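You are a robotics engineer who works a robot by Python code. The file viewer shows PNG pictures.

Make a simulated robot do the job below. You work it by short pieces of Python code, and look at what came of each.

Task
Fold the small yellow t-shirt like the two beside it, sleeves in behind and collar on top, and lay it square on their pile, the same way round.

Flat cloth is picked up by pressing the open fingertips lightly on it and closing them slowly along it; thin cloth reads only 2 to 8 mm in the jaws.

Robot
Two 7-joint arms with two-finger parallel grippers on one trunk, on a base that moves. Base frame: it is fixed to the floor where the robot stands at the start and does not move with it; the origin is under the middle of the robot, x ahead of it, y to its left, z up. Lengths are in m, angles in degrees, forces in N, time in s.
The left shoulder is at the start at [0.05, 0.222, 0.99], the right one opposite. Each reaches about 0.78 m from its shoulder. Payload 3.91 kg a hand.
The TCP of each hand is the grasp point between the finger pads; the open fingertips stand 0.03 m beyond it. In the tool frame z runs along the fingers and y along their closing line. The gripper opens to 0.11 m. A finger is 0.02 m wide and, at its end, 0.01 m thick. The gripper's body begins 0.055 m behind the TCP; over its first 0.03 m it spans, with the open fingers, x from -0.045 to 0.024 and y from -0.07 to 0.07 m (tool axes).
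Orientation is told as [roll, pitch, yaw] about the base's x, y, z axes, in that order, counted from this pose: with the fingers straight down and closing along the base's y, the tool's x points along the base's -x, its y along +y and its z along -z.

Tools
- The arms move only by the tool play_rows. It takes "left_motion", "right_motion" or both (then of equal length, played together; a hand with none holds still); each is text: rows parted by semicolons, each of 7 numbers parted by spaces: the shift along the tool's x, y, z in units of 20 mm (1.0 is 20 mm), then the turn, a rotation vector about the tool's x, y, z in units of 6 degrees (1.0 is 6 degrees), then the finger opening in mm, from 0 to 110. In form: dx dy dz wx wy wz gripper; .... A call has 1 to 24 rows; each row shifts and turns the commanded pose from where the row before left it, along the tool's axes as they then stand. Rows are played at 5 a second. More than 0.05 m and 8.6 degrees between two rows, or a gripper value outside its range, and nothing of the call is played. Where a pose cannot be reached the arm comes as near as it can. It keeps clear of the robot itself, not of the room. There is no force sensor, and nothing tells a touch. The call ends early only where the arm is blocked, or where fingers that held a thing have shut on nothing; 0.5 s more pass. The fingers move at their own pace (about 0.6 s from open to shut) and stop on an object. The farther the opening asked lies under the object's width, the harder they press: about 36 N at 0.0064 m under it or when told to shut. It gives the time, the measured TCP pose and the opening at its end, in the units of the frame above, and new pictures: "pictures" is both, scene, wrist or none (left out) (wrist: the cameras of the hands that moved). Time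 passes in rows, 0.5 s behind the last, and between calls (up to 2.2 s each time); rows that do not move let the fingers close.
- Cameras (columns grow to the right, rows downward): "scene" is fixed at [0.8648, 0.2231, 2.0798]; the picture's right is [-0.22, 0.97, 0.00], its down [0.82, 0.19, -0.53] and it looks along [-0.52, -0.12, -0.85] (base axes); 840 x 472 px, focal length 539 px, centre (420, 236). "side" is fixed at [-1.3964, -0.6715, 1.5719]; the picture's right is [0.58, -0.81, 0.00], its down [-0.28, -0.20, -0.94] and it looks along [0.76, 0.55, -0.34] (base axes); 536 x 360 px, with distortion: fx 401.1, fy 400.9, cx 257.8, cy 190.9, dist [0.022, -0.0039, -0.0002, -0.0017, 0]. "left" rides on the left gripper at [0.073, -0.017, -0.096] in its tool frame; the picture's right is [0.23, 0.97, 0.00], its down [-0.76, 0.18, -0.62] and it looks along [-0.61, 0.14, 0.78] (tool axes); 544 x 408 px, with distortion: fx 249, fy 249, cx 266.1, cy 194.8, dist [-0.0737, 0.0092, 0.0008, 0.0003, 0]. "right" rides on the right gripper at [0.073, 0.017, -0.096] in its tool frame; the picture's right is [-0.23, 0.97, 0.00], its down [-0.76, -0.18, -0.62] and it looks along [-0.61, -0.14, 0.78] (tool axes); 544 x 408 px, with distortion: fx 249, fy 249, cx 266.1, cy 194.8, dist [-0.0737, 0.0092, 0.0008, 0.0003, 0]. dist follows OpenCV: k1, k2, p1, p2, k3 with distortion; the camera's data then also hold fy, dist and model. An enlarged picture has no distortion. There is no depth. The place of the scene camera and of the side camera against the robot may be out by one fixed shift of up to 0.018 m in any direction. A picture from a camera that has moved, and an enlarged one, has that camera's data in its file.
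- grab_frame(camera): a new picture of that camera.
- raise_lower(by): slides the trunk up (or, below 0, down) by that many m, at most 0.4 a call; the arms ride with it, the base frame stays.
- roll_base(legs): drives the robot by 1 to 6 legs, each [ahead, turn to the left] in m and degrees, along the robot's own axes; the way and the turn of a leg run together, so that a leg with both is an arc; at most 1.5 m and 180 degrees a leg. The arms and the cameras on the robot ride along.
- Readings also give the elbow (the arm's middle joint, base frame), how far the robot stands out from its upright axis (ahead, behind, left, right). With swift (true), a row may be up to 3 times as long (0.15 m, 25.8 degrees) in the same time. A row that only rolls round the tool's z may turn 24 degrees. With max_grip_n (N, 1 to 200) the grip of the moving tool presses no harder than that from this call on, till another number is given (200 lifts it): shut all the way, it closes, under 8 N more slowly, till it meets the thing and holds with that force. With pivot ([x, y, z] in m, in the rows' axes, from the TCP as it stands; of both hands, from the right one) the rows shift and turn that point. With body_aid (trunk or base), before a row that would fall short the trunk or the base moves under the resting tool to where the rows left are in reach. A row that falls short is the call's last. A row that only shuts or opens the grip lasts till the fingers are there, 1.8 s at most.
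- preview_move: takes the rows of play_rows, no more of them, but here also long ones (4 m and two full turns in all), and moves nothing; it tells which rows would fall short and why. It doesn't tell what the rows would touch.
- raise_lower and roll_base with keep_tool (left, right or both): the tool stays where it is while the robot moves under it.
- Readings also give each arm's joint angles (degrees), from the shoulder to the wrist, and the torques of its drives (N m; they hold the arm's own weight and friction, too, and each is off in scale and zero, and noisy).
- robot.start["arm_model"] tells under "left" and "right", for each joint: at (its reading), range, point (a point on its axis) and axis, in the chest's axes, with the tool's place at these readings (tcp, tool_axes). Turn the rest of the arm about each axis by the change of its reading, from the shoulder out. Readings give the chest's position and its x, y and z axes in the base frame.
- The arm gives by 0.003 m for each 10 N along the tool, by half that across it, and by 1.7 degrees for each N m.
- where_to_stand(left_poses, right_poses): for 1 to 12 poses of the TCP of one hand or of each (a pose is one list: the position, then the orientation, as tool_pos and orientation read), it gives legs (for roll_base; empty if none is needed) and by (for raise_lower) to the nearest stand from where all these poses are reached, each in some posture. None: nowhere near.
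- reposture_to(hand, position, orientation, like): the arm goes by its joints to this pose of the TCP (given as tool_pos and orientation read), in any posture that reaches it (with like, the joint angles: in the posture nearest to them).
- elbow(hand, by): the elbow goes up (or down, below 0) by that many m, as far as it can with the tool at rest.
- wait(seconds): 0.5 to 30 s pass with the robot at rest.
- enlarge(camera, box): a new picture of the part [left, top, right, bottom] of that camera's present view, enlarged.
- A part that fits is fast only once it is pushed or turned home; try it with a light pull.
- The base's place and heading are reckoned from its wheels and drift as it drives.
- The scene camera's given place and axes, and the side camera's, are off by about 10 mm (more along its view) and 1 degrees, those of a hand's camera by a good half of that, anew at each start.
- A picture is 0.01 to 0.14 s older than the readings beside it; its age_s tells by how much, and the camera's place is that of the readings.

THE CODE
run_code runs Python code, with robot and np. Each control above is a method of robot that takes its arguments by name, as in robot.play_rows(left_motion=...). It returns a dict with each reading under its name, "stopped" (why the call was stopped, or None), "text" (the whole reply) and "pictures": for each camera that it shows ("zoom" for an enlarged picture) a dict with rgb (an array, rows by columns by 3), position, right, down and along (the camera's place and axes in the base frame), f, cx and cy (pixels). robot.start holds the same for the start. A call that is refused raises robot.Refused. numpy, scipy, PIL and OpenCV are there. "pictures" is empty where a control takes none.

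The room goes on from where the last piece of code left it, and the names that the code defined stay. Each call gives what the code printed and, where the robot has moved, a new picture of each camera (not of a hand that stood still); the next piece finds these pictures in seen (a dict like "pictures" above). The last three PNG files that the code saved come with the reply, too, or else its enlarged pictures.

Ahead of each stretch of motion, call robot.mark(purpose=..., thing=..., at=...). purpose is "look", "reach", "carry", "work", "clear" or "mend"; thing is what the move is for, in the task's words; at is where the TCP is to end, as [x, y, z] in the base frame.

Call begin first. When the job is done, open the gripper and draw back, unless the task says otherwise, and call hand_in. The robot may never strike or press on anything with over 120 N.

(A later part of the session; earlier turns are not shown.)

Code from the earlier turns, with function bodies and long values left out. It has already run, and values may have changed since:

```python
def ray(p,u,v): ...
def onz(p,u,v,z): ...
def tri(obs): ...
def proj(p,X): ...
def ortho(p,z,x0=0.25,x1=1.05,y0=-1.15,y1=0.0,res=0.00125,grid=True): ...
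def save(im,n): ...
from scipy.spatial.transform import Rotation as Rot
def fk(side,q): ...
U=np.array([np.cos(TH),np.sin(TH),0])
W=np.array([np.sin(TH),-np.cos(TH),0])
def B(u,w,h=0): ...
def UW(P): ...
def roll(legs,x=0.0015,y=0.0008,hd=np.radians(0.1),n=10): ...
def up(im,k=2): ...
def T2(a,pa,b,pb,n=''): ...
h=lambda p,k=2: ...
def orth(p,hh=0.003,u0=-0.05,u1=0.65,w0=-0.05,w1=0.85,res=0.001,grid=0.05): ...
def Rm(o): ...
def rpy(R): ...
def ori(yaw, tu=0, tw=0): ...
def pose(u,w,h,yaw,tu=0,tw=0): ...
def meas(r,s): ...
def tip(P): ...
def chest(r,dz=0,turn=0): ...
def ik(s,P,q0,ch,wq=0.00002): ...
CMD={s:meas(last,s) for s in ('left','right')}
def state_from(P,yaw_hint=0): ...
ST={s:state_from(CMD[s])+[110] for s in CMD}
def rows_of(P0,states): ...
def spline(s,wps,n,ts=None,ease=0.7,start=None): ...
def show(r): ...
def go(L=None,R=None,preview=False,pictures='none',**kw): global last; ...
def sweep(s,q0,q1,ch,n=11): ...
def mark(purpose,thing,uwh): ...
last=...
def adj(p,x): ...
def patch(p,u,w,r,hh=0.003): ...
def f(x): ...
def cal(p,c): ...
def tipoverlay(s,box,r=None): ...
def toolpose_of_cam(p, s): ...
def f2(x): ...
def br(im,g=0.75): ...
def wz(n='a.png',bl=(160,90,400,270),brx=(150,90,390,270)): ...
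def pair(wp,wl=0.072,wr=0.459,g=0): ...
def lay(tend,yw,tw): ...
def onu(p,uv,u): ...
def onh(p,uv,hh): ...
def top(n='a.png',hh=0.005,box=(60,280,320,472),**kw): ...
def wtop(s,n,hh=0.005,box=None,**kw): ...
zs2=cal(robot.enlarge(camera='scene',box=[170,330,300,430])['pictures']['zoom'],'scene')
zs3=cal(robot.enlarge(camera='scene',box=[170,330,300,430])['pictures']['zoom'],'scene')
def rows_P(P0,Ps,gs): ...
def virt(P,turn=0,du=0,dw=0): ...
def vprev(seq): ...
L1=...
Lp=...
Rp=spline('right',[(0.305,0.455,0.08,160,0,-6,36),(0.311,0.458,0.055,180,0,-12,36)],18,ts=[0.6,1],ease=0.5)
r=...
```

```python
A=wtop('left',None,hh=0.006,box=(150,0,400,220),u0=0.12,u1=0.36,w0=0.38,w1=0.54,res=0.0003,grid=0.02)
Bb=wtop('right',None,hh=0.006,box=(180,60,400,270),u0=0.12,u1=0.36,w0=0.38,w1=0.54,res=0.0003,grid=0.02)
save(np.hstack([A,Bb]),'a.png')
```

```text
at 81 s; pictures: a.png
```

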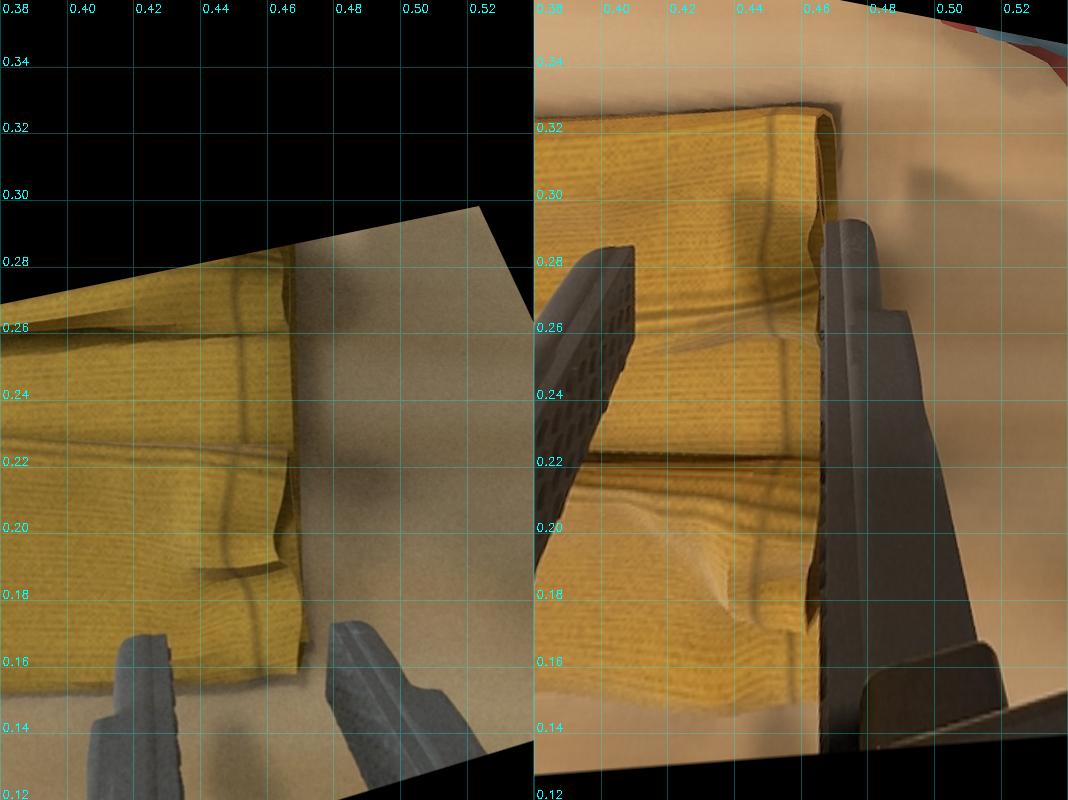

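```python
def edge(u,w_in,o,tw,yaw,tu,g=None,hl=-0.0015,dh=0):
    # w_in: inner fingertip's place; fingers lean toward the cloth by |tw|
    t=np.radians(abs(tw));sg=-np.sign(tw);o_=o/1000
    return [u,w_in+sg*o_/2*np.cos(t),hl+(o_/2+0.005)*np.sin(t)+0.01*np.sin(np.radians(abs(tu)))+dh,yaw,tu,tw,o if g is None else g]
def edge_close(u,w_in,tw,yaw,tu,os,omin=6,**k): return [edge(u,w_in,max(o,omin),tw,yaw,tu,g=o,**k) for o in os]
os_=[39,35,31,27,23,19,15,11,6,0,0]
eL=edge_close(0.174,0.439,-14,-180,18,os_);eR=edge_close(0.310,0.439,-14,180,0,os_)
Lp=spline('left',[eL[0]],6)+eL;Rp=spline('right',[eR[0]],6)+eR
r=go(Lp,Rp,preview=True)
if 'every row' in r['text']:
    mark('reach','hem of the yellow t-shirt',(0.24,0.442,0.002))
    r=go(Lp,Rp);wz('b.png',bl=(190,100,350,220),brx=(180,100,340,220))
```

```text
left 17 max step 0.01 0.4
right 17 max step 0.011 0.4
every row is in reach
left tip [0.1743 0.4424 0.0053] cmd [0.174, 0.4419, 0.0035, -180.0, 18.0, -14.0, 0.0] open 0.0029 
    q [109.7, -10.3, -106.7, 93.6, -86.5, 86.0, 100.9] tq [8.9, 2.08, 2.84, -1.93, 0.02, 0.27, 0.13] elbow [0.13 0.22 0.3 ]
right tip [0.3105 0.4418 0.004 ] cmd [0.31, 0.4419, 0.0004, 180.0, 0.0, -14.0, 0.0] open 0.0032 
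    q [85.3, 27.5, -81.4, 81.3, -86.9, 84.2, 53.1] tq [14.21, -0.32, 3.56, 0.59, 0.07, -0.21, 0.02] elbow [0.12 0.71 0.19]
stopped None chest [-0.2007  0.3704  0.21  ] t 89.4
at 89 s; pictures: scene, right, left, side, b.png
```

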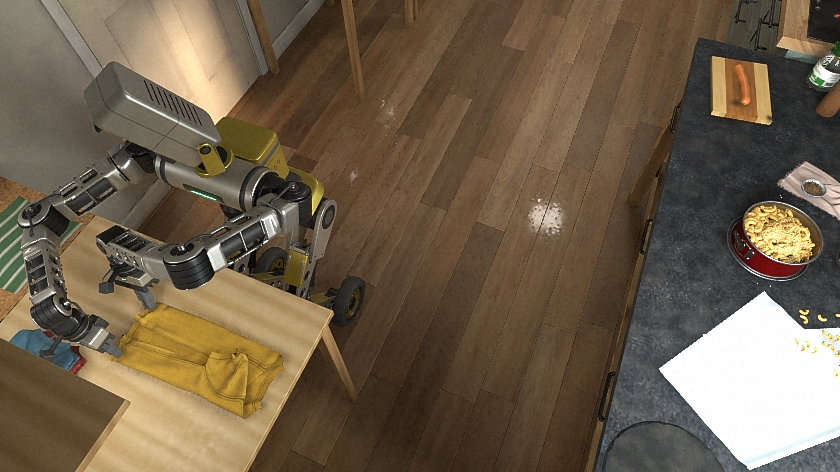

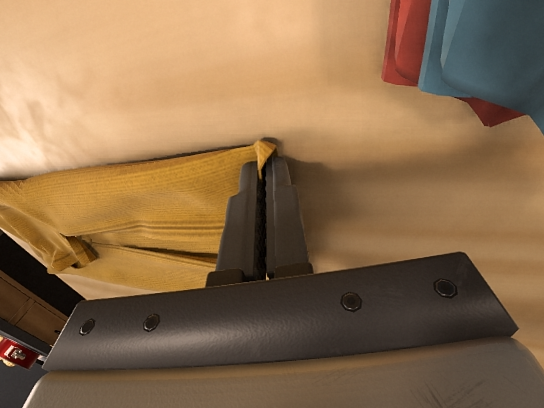

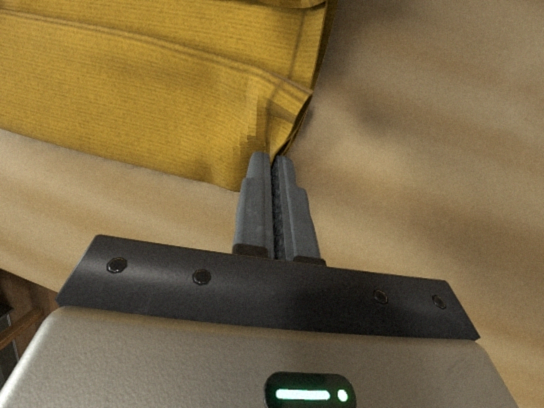

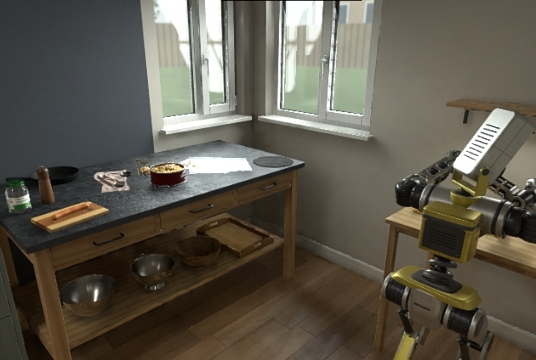

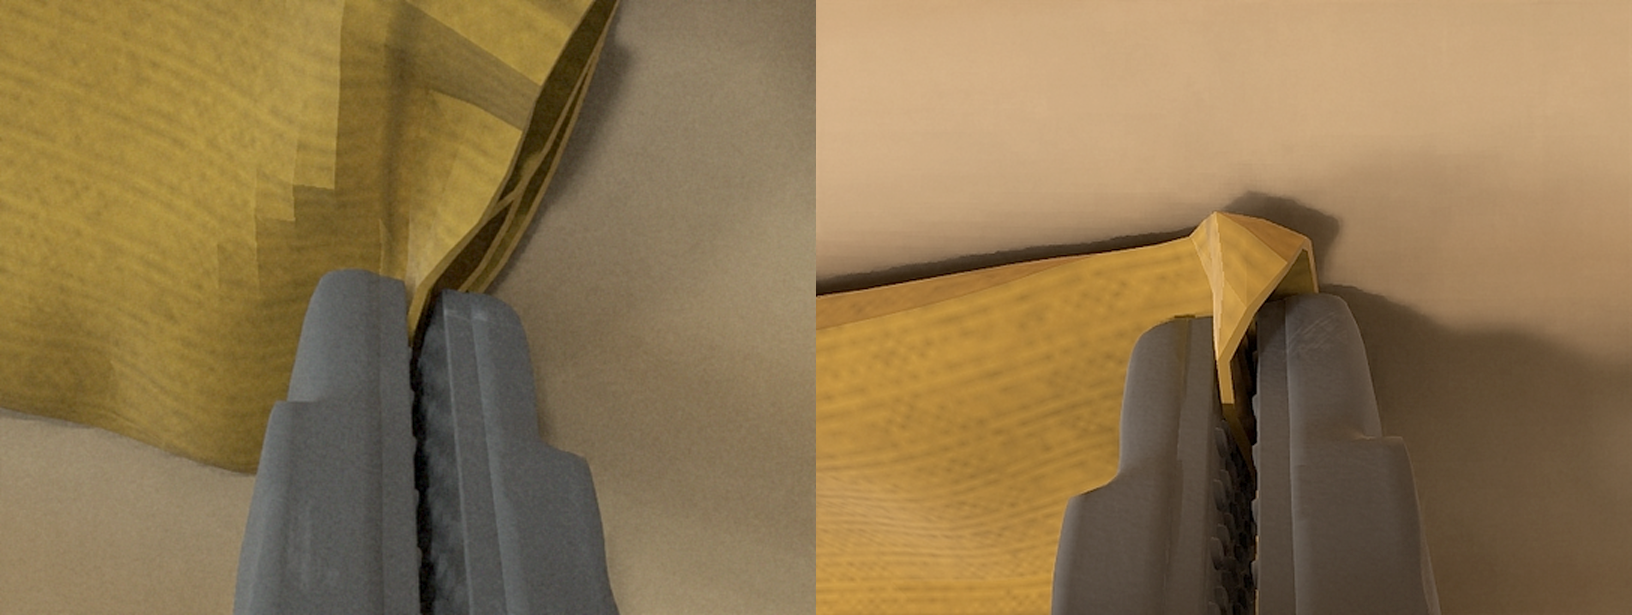

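```python
def arc(d,t):
    t_=np.radians(t);return (t,d/t_*np.sin(t_),-d/t_*(1-np.cos(t_)))
for d,turn,wa,tur,tul in [(0.0,50,0.27,0,18),(0.03,46,0.27,0,18),(0.03,46,0.265,5,20),(0.04,42,0.265,6,22),(0.02,45,0.26,8,22)]:
    V_=arc(d,turn);Vh=arc(d/2,turn/2)
    def pr(w,hh,tw,v): return ((0.174,w,hh,-180,tul,tw,0),(0.310,w,hh,180,tur,tw,0),v)
    seq=[pr(0.41,0.06,-14,(0,)),pr(0.35,0.12,-12,(0,)),pr(wa,0.155,-10,(0,)),pr(wa,0.155,-10,Vh),pr(wa,0.155,-10,V_),pr(0.16,0.10,5,V_),pr(0.08,0.03,16,V_),pr(0.06,0.008,16,V_),pr(0.17,0.16,10,V_)]
    print(d,turn,wa,tur,tul,vprev(seq))
```

```text
0.0 50 0.27 0 18 every row is in reach
0.03 46 0.27 0 18 every row is in reach
0.03 46 0.265 5 20 every row is in reach
0.04 42 0.265 6 22 every row is in reach
0.02 45 0.26 8 22 every row is in reach
at 89 s; pictures: scene, side
```

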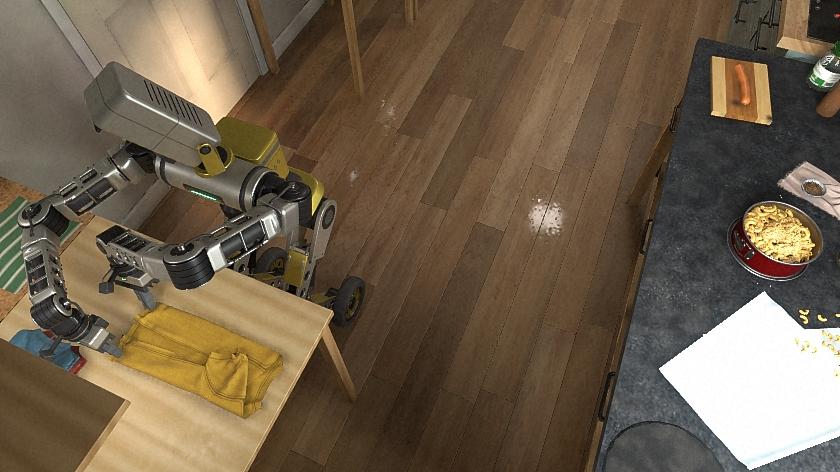

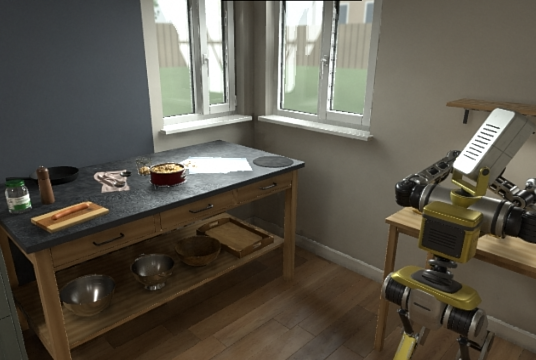

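```python
def pr2(wp,ul=0.173,ur=0.311,tul=20,tur=5,g=0):
    return [(ul,w,hh,-180,tul,tw,g) for w,hh,tw in wp],[(ur,w,hh,180,tur,tw,g) for w,hh,tw in wp]
a1,a2=pr2([(0.433,0.035,-15),(0.385,0.098,-15),(0.32,0.145,-13),(0.268,0.158,-10)])
Lp,Rp=spline('left',a1,18,ts=[0.18,0.48,0.78,1]),spline('right',a2,18,ts=[0.18,0.48,0.78,1])
r=go(Lp,Rp,preview=True)
if 'every row' in r['text']:
    mark('work','hem of the yellow t-shirt',(0.242,0.268,0.158))
    r=go(Lp,Rp);z=top();wz('b.png',bl=(140,20,420,230),brx=(130,60,410,270))
```

```text
left 18 max step 0.021 0.7
right 18 max step 0.021 1.5
every row is in reach
left tip [0.1742 0.2682 0.1576] cmd [0.173, 0.268, 0.158, -180.0, 20.0, -10.0, 0.0] open 0.0029 
    q [125.9, 29.5, -94.8, 119.1, -76.8, 96.1, 86.7] tq [9.64, -0.78, 4.65, -3.57, -0.38, 0.16, 0.09] elbow [0.07 0.02 0.37]
right tip [0.3109 0.2681 0.158 ] cmd [0.311, 0.268, 0.158, 180.0, 5.0, -10.0, 0.0] open 0.003 
    q [104.9, -8.3, -78.2, 48.0, -84.1, 95.5, 58.4] tq [17.45, 1.45, 3.72, -0.77, -0.03, -0.35, -0.05] elbow [0.13 0.53 0.29]
stopped None chest [-0.2     0.3704  0.2096] t 93.5
at 94 s; pictures: scene, right, left, side, a.png, b.png
```

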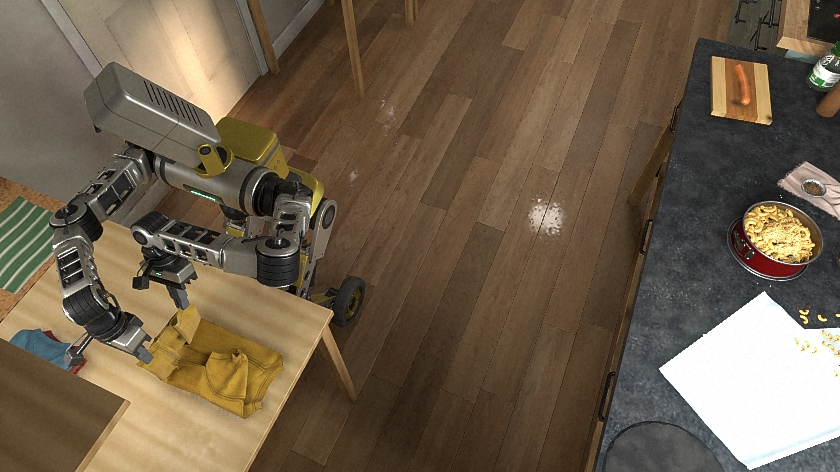

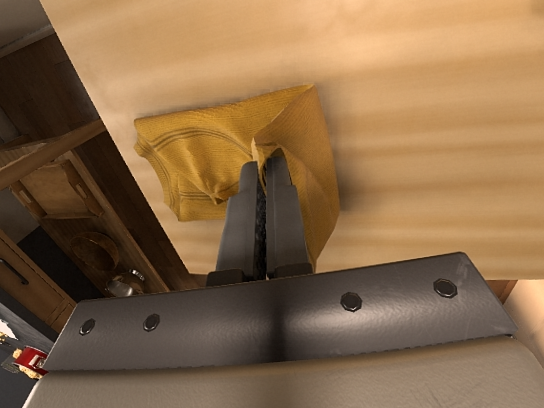

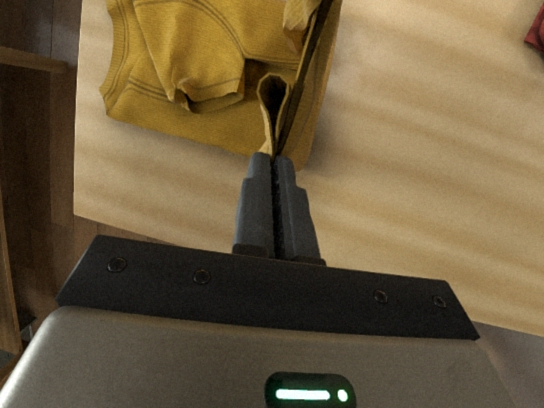

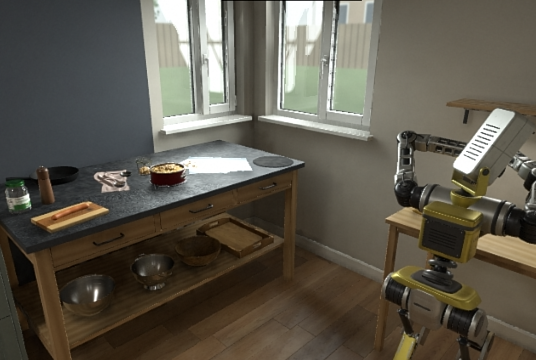

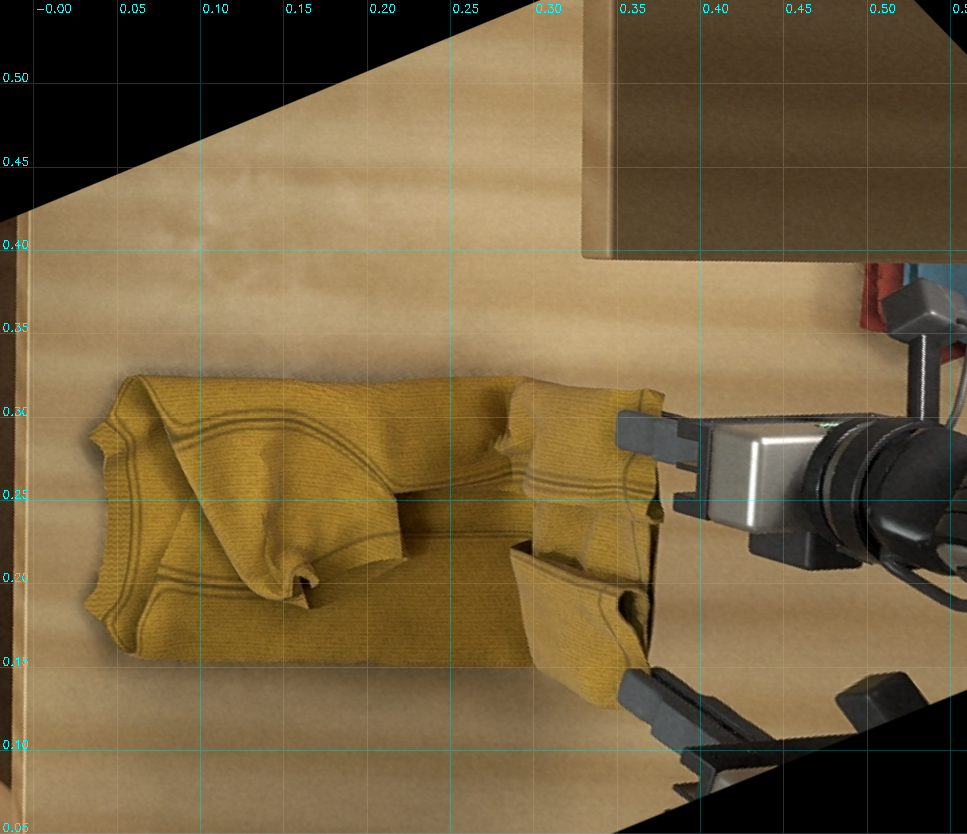

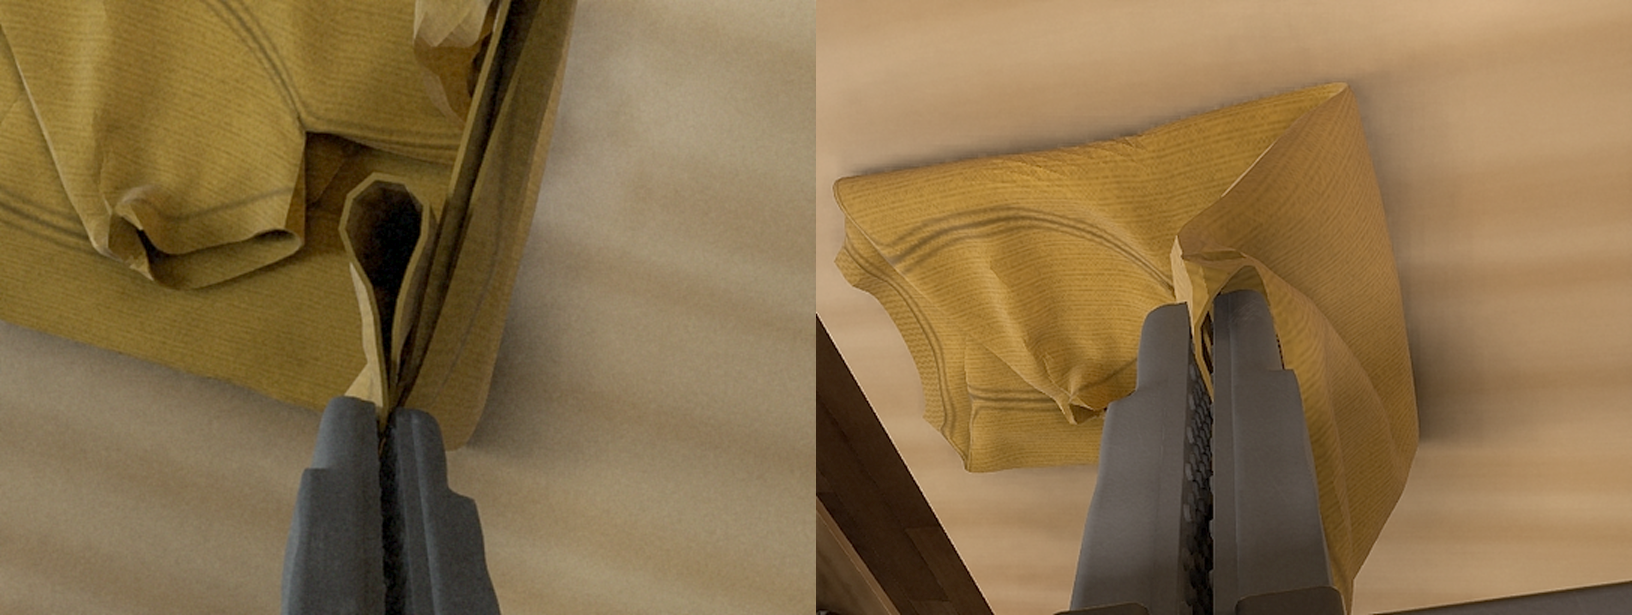

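```python
mark('work','hem of the yellow t-shirt',(0.242,0.268,0.158))
last=robot.roll_base(legs=[[0.03,46.0]],keep_tool='both');show(last);print(last['text'][:300]);print(last['robot x, y, heading'])
z=top()
```

```text
left tip [0.1734 0.2681 0.1576] cmd [0.173, 0.268, 0.158, -180.0, 20.0, -10.0, 0.0] open 0.0029 
    q [122.4, -7.5, -86.7, 94.4, -80.5, 87.2, 66.1] tq [9.4, 3.67, 4.99, -3.56, -0.42, -0.05, 0.1] elbow [-0.04  0.05  0.37]
right tip [0.3109 0.2677 0.1581] cmd [0.311, 0.268, 0.158, 180.0, 5.0, -10.0, 0.0] open 0.003 
    q [103.0, 52.2, -75.0, 103.6, -81.0, 102.4, 90.8] tq [13.53, -0.92, 4.77, -1.47, -0.11, -0.21, 0.0] elbow [0.29 0.57 0.26]
stopped stopped in leg 1: the robot was blocked (the scanner: something stands in the base's way); the commanded pose is now the measured one chest [-0.1773  0.3632  0.2105] t 102.5
time: 102.5
left_tool_pos: [0.5098, -0.4499, 0.9653]
left_orientation: [-10.5, 20.0, 168.8]
left_opening: 0.0029
left_joint angles: [122.4, -7.5, -86.7, 94.4, -80.5, 87.2, 66.1]
left_joint torques: [9.4, 3.67, 4.99, -3.56, -0.42, -0.05, 0.1]
left_elbow: [0.346, -0.199, 1.148]
right_tool_pos: [0.6529
[0.1588, -0.4834, 27.7]
at 102 s; pictures: scene, side, a.png
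```

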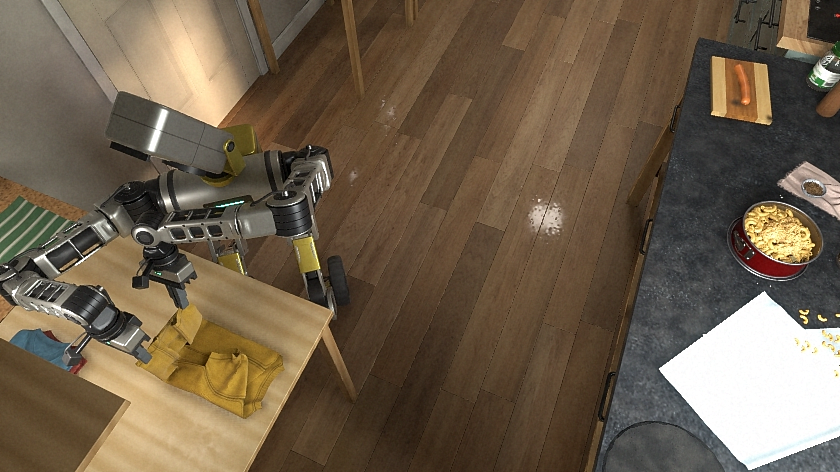

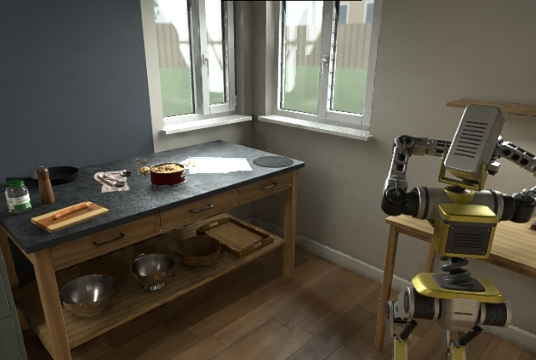

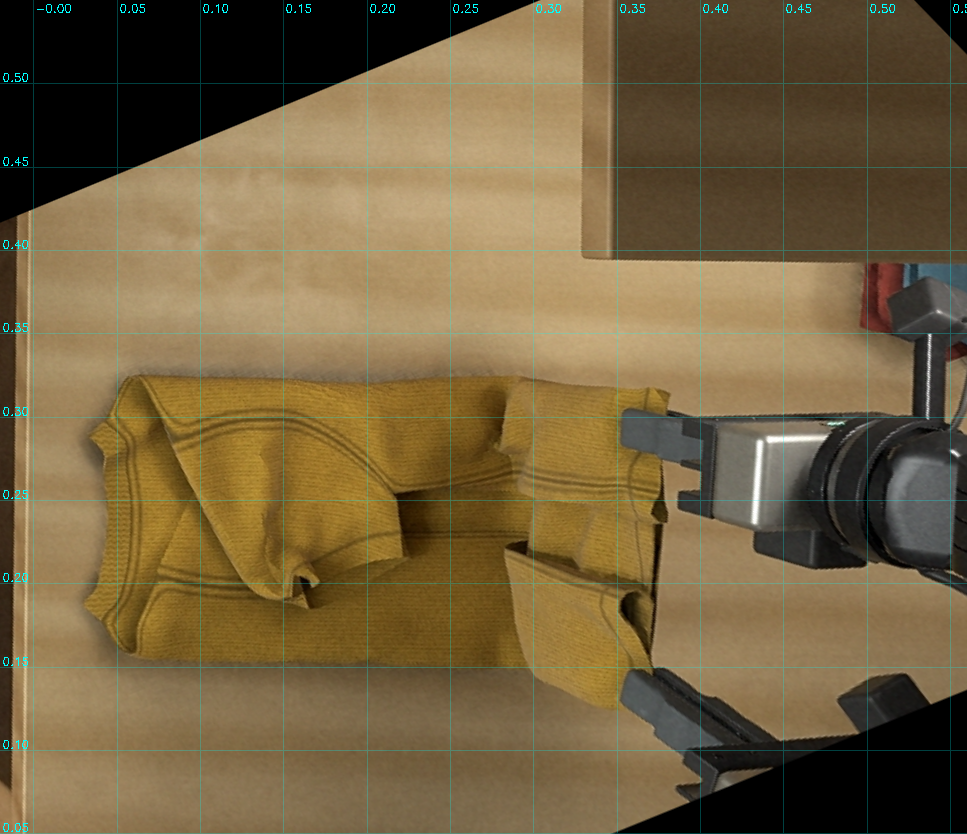

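```python
def resync(sides=('left','right')):
    for s in sides:
        CMD[s]=meas(last,s);ST[s]=[float(v) for v in state_from(CMD[s],ST[s][3])]+[ST[s][6]]
resync();print(ST)
for twe,tur,tul in [(14,5,20),(14,10,24),(16,12,26),(10,8,22),(12,12,26),(18,15,28)]:
    def pr(w,hh,tw): return ((0.172,w,hh,-180,tul,tw,0),(0.310,w,hh,180,tur,tw,0),(0,))
    seq=[pr(0.2,0.13,0),pr(0.14,0.085,8),pr(0.08,0.03,twe),pr(0.06,0.008,twe),pr(0.17,0.16,10)]
    q,e,ea,el=ik('right',pose(0.31,0.06,0.008,180,tur,twe),last['right_joint angles'],chest(last))
    print(twe,tur,tul,vprev(seq),q.round(0),round(e,4))
```

```text
{'left': [0.17341169849829077, 0.268111680582625, 0.15758127857031867, -179.64353012150443, 20.045623657777, -10.193072471618404, 0.0], 'right': [0.31087428478598755, 0.26765840689975434, 0.1580681921342878, 180.2377190104485, 4.983996203178845, -9.995263654863336, 0.0]}
14 5 20 every row is in reach [ 92. -11. -93.  23. -96. 102.  70.] 0.0001
14 10 24 every row is in reach [ 92.  -8. -94.  33. -98. 101.  77.] 0.0
16 12 26 every row is in reach [ 92. -10. -96.  30. -99. 102.  76.] 0.0
10 8 22 every row is in reach [ 92.  -3. -93.  40. -96.  98.  80.] 0.0
12 12 26 every row is in reach [ 93.  -4. -94.  41. -98.  99.  81.] 0.0
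18 15 28 every row is in reach [  92.  -12.  -97.   29. -101.  102.   77.] 0.0
at 102 s; pictures: scene, side
```

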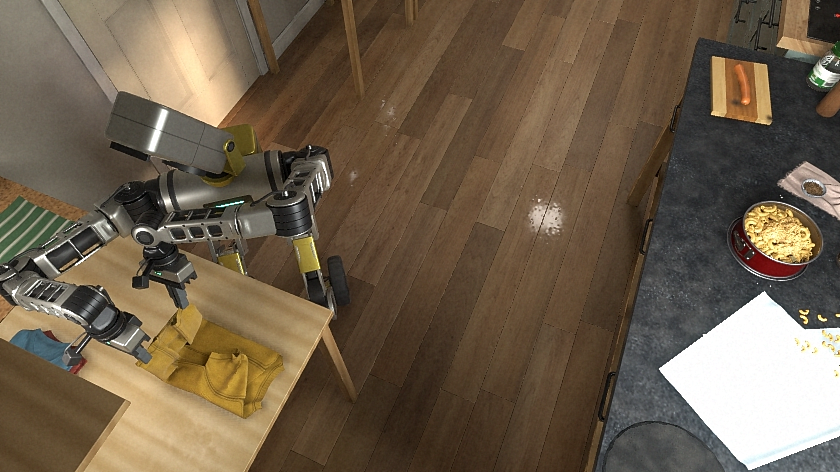

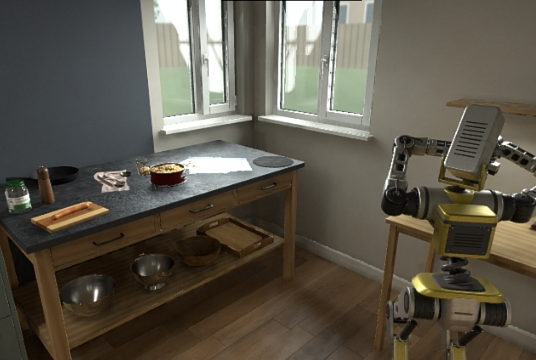

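```python
a1,a2=pr2([(0.205,0.135,-2),(0.14,0.088,7),(0.098,0.05,12),(0.079,0.026,14)],ul=0.172,ur=0.308,tul=22,tur=8)
Lp,Rp=spline('left',a1,18,ts=[0.28,0.62,0.86,1]),spline('right',a2,18,ts=[0.28,0.62,0.86,1])
r=go(Lp,Rp,preview=True)
if 'every row' in r['text']:
    mark('work','hem of the yellow t-shirt',(0.24,0.079,0.026))
    r=go(Lp,Rp);z=top();wz('b.png',bl=(140,20,420,230),brx=(130,60,410,270))
```

```text
left 18 max step 0.019 2.0
right 18 max step 0.019 2.0
every row is in reach
left tip [0.1716 0.0795 0.0255] cmd [0.172, 0.079, 0.026, -180.0, 22.0, 14.0, 0.0] open 0.0029 
    q [94.0, 33.9, -92.5, 106.0, -88.0, 62.9, 34.6] tq [12.19, -0.56, 6.23, -0.4, -0.08, -0.45, 0.14] elbow [-0.16 -0.12  0.23]
right tip [0.3082 0.0789 0.0253] cmd [0.308, 0.079, 0.026, 180.0, 8.0, 14.0, 0.0] open 0.003 
    q [95.2, -1.5, -95.9, 42.8, -92.1, 102.2, 80.3] tq [19.66, 0.66, 2.95, -0.53, -0.22, 0.1, 0.06] elbow [0.22 0.31 0.23]
stopped None chest [-0.1772  0.3633  0.2108] t 106.4
at 107 s; pictures: scene, right, left, side, a.png, b.png
```

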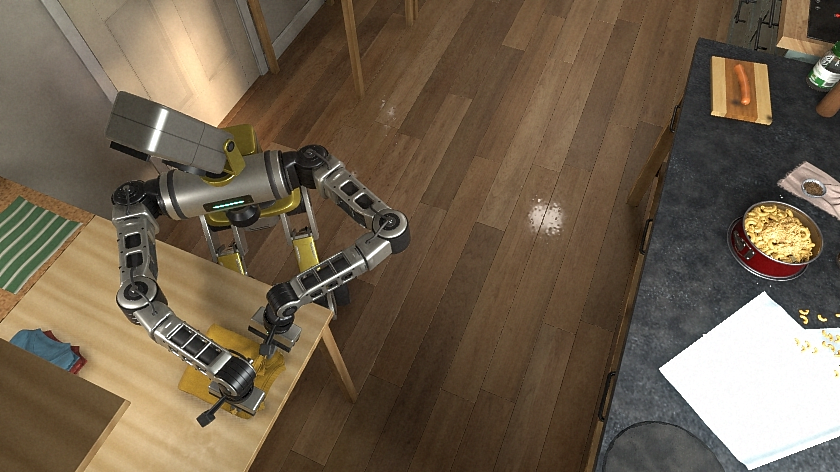

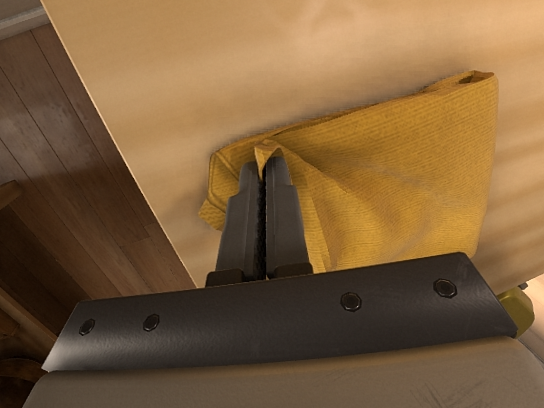

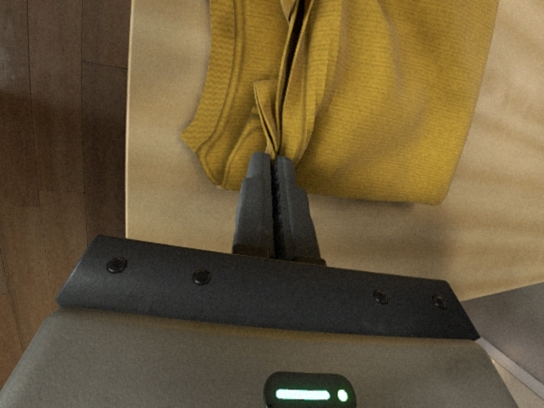

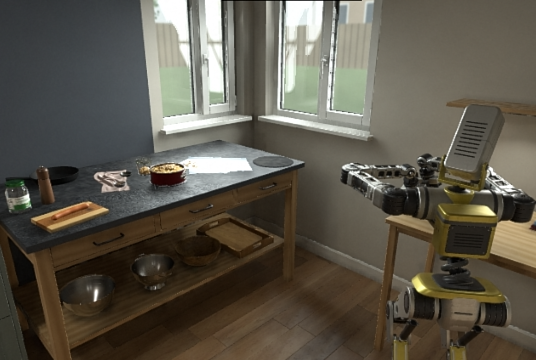

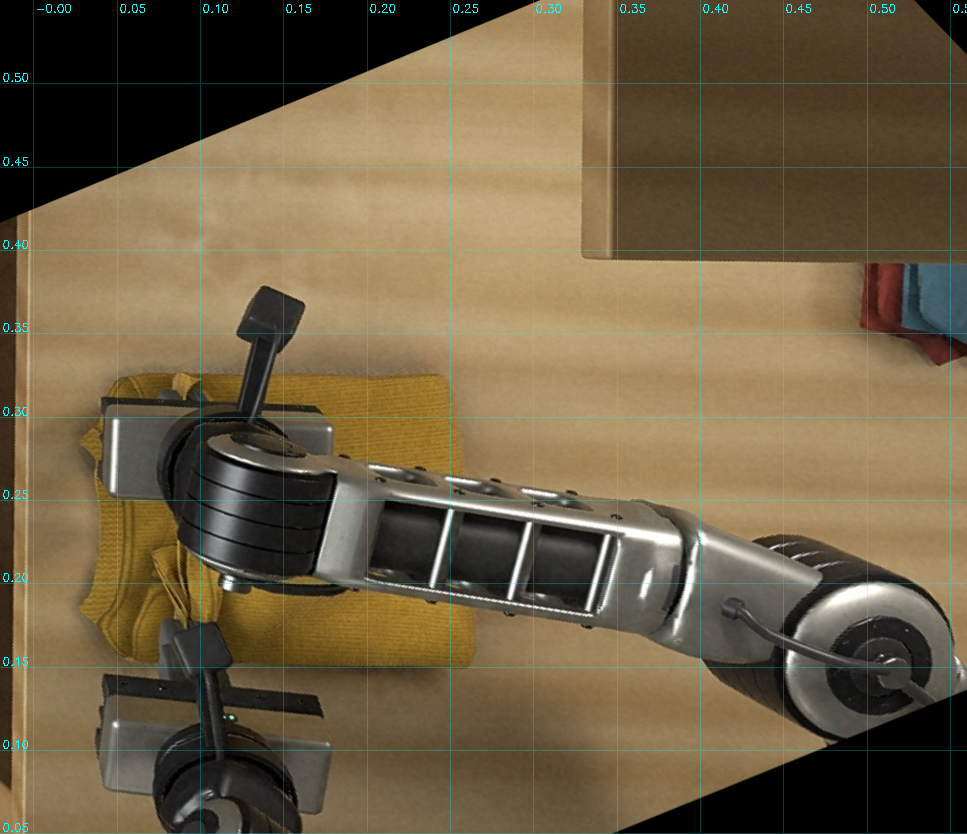

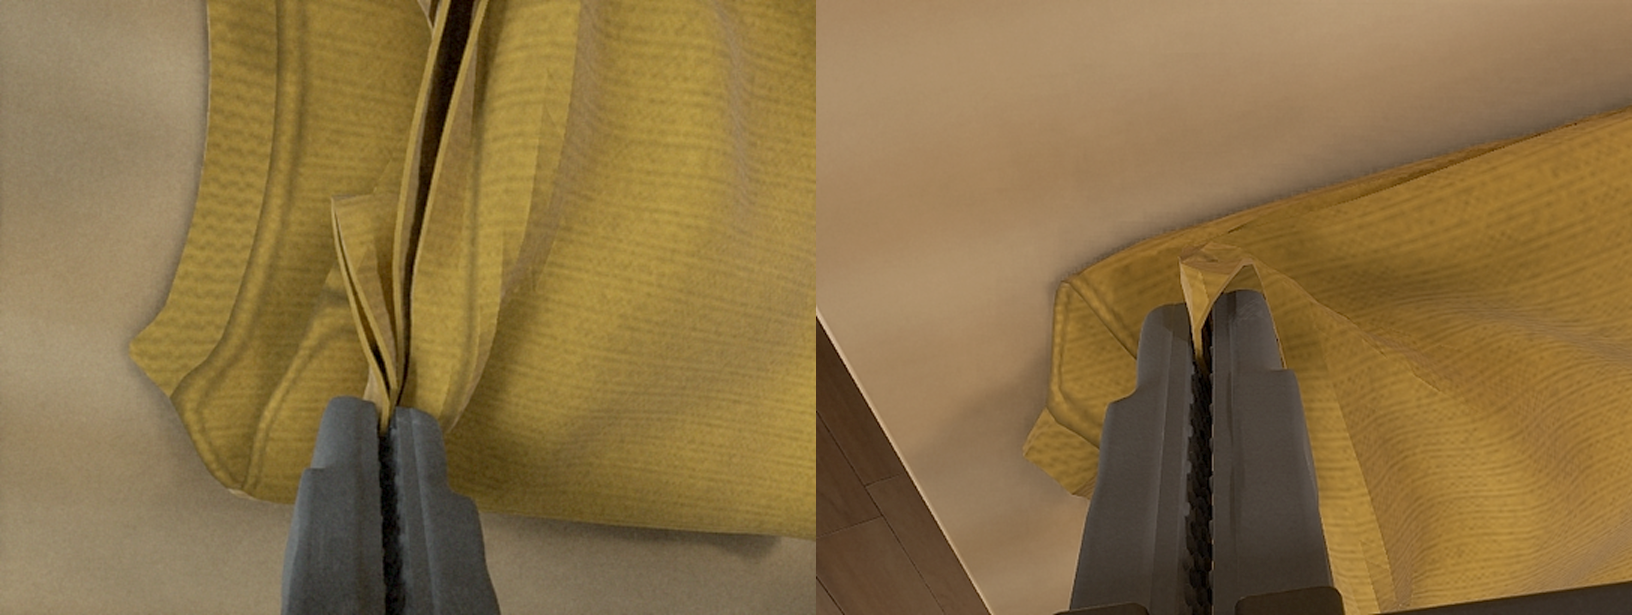

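```python
A=wtop('left',None,hh=0.004,box=(140,20,420,230),u0=0.13,u1=0.35,w0=0.0,w1=0.16,res=0.0003,grid=0.02)
Bb=wtop('right',None,hh=0.004,box=(170,100,400,270),u0=0.13,u1=0.35,w0=0.0,w1=0.16,res=0.0003,grid=0.02)
save(np.hstack([A,Bb]),'a.png')
save(br(up(robot.enlarge(camera='right',box=[220,115,380,275])['pictures']['zoom']['rgb'])),'b.png')
save(br(robot.enlarge(camera='scene',box=[215,335,305,425])['pictures']['zoom']['rgb']),'c.png')
```

```text
at 111 s; pictures: a.png, b.png, c.png
```

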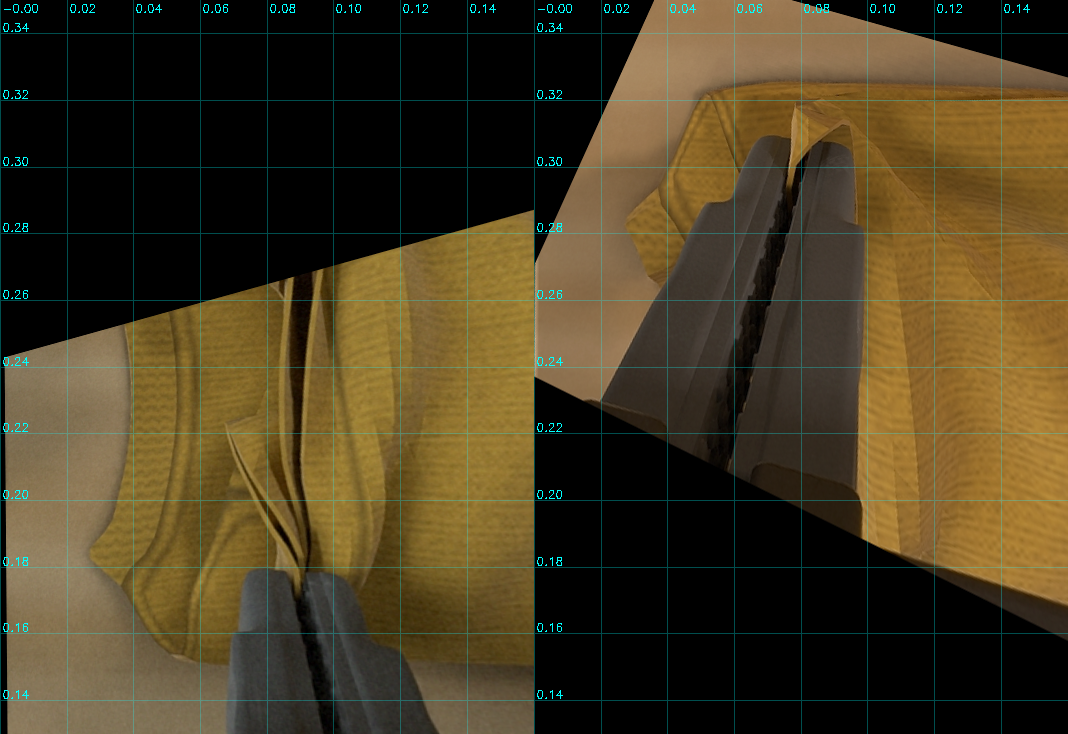

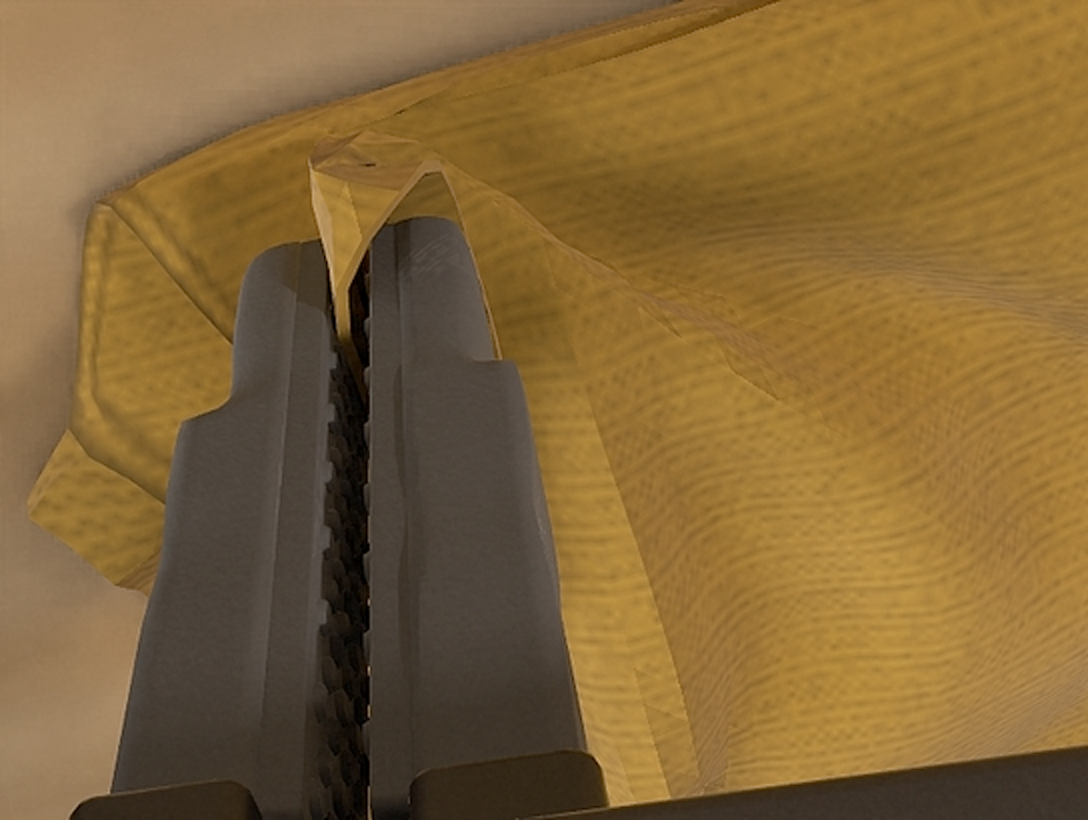

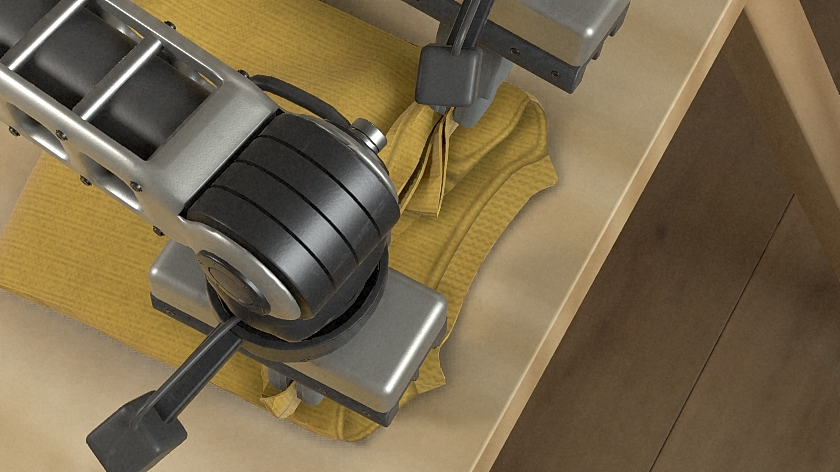

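```python
R1=[[0.308,0.072,0.026,180,8,14,18],[0.308,0.066,0.029,180,8,14,32]]
Rp=R1+spline('right',[(0.308,0.060,0.055,180,7,14,40),(0.308,0.072,0.064,180,6,14,46)],7,start=R1[-1],ts=[0.6,1])
r=go(R=Rp,preview=True)
if 'every row' in r['text']:
    mark('reach','yellow t-shirt',(0.308,0.072,0.064))
    r=go(R=Rp);wz('b.png',bl=(140,20,420,230),brx=(130,60,410,270))
```

```text
right 9 max step 0.008 0.4
every row is in reach
left tip [0.1715 0.0796 0.0258] cmd [0.172, 0.079, 0.026, -180.0, 22.0, 14.0, 0.0] open 0.0029 
    q [94.0, 33.9, -92.4, 106.0, -88.0, 62.9, 34.7] tq [12.08, -0.58, 6.38, -0.75, -0.05, -0.5, 0.13] elbow [-0.16 -0.12  0.23]
right tip [0.3081 0.0722 0.0639] cmd [0.308, 0.072, 0.064, 180.0, 6.0, 14.0, 46.0] open 0.045 
    q [98.4, -5.7, -94.4, 33.6, -90.5, 106.2, 74.7] tq [20.18, 0.3, 2.54, -1.37, -0.12, 0.28, -0.03] elbow [0.2  0.29 0.25]
stopped None chest [-0.1773  0.3632  0.2108] t 115.6
at 116 s; pictures: scene, right, side, b.png
```

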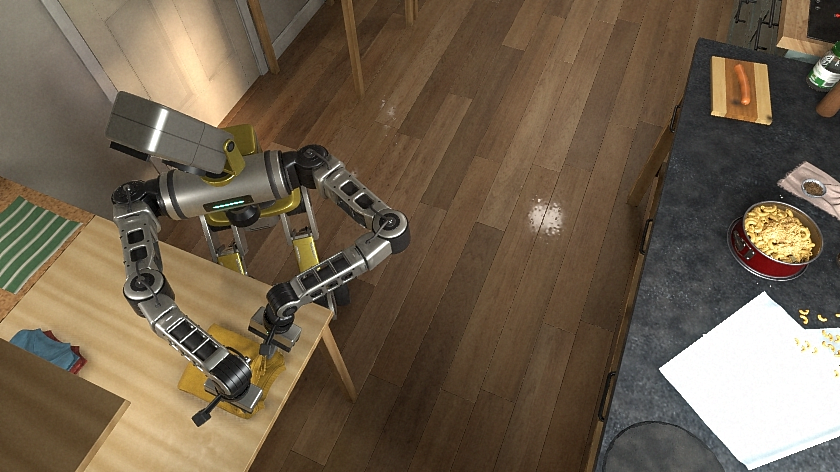

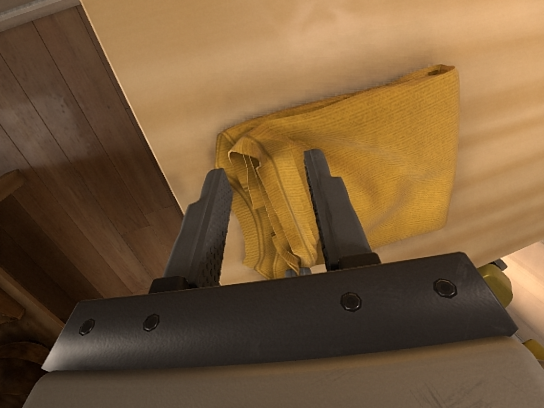

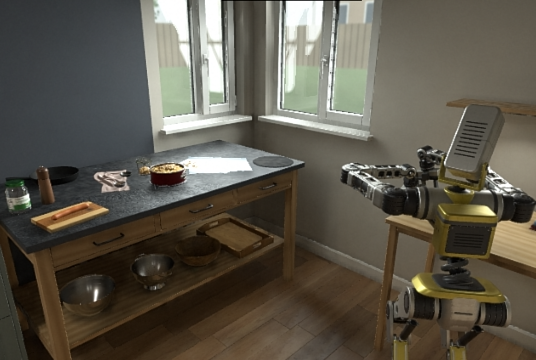

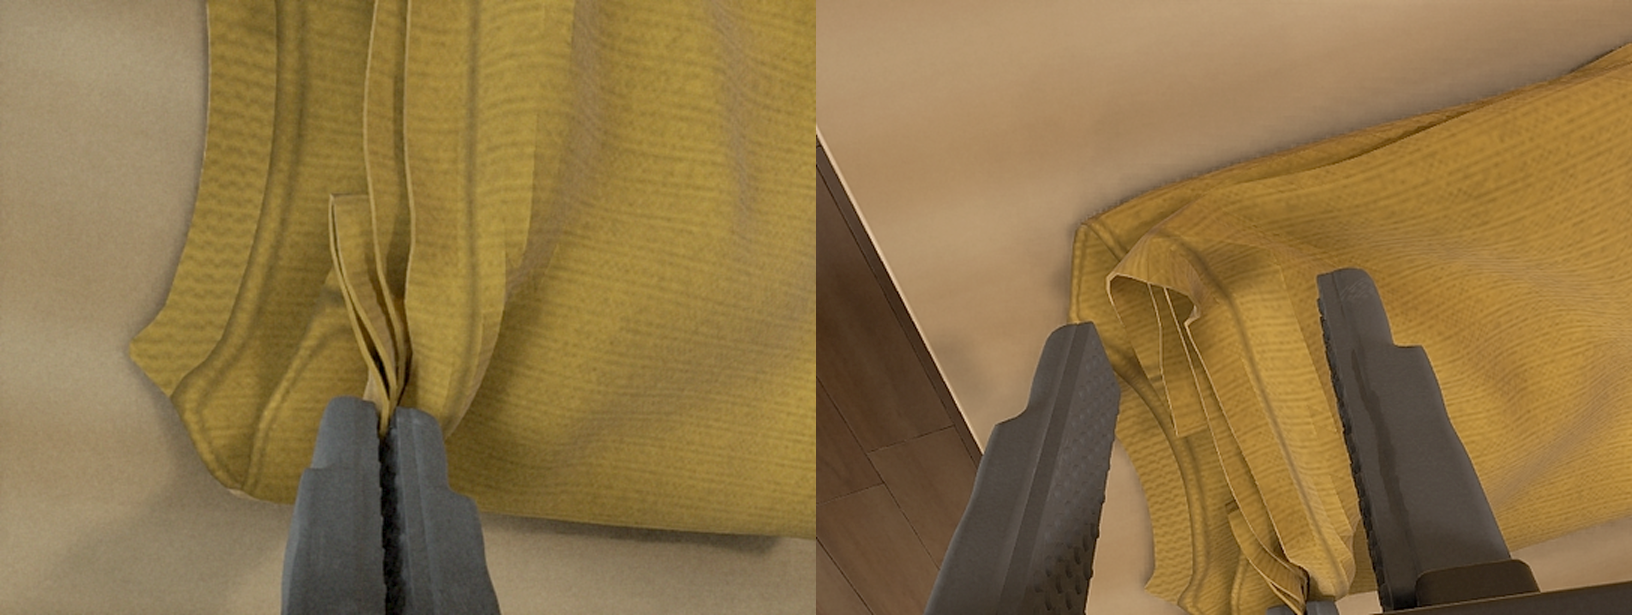

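```python
eL0=edge(0.168,0.081,52,14,-180,15,hl=-0.0025);eR0=edge(0.306,0.084,50,14,180,5,hl=-0.0025)
print(np.round(eL0,4),np.round(eR0,4))
Lp=spline('left',[(0.171,0.068,0.026,-180,20,14,26),(0.169,0.056,0.025,-180,17,14,52),eL0],12,ts=[0.25,0.6,1],ease=0.4)
Rp=spline('right',[(0.307,0.072,0.040,180,5,14,50),(0.306,0.063,0.020,180,5,14,50),eR0],12,ts=[0.35,0.7,1],ease=0.4)
r=go(Lp,Rp,preview=True)
if 'every row' in r['text']:
    mark('reach','yellow t-shirt',(0.237,0.058,0.008))
    r=go(Lp,Rp);wz('b.png',bl=(150,60,390,240),brx=(150,80,390,260))
```

```text
[ 1.68e-01  5.58e-02  7.60e-03 -1.80e+02  1.50e+01  1.40e+01  5.20e+01] [3.06e-01 5.97e-02 5.60e-03 1.80e+02 5.00e+00 1.40e+01 5.00e+01]
left 12 max step 0.004 0.9
right 12 max step 0.007 0.3
every row is in reach
left tip [0.1676 0.0565 0.0106] cmd [0.168, 0.0558, 0.0076, -180.0, 15.0, 14.0, 52.0] open 0.0517 
    q [93.0, 32.4, -92.9, 98.5, -82.7, 68.5, 27.7] tq [11.2, -1.05, 4.39, -0.41, -0.06, -0.16, 0.19] elbow [-0.15 -0.12  0.22]
right tip [0.3059 0.0604 0.0096] cmd [0.306, 0.0597, 0.0056, 180.0, 5.0, 14.0, 50.0] open 0.0507 
    q [92.6, -10.1, -96.0, 25.6, -92.0, 101.2, 72.3] tq [15.43, 0.45, 1.57, -0.23, 0.0, -0.38, 0.08] elbow [0.18 0.28 0.22]
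stopped None chest [-0.178   0.3638  0.211 ] t 118.5
at 119 s; pictures: scene, right, left, side, b.png
```

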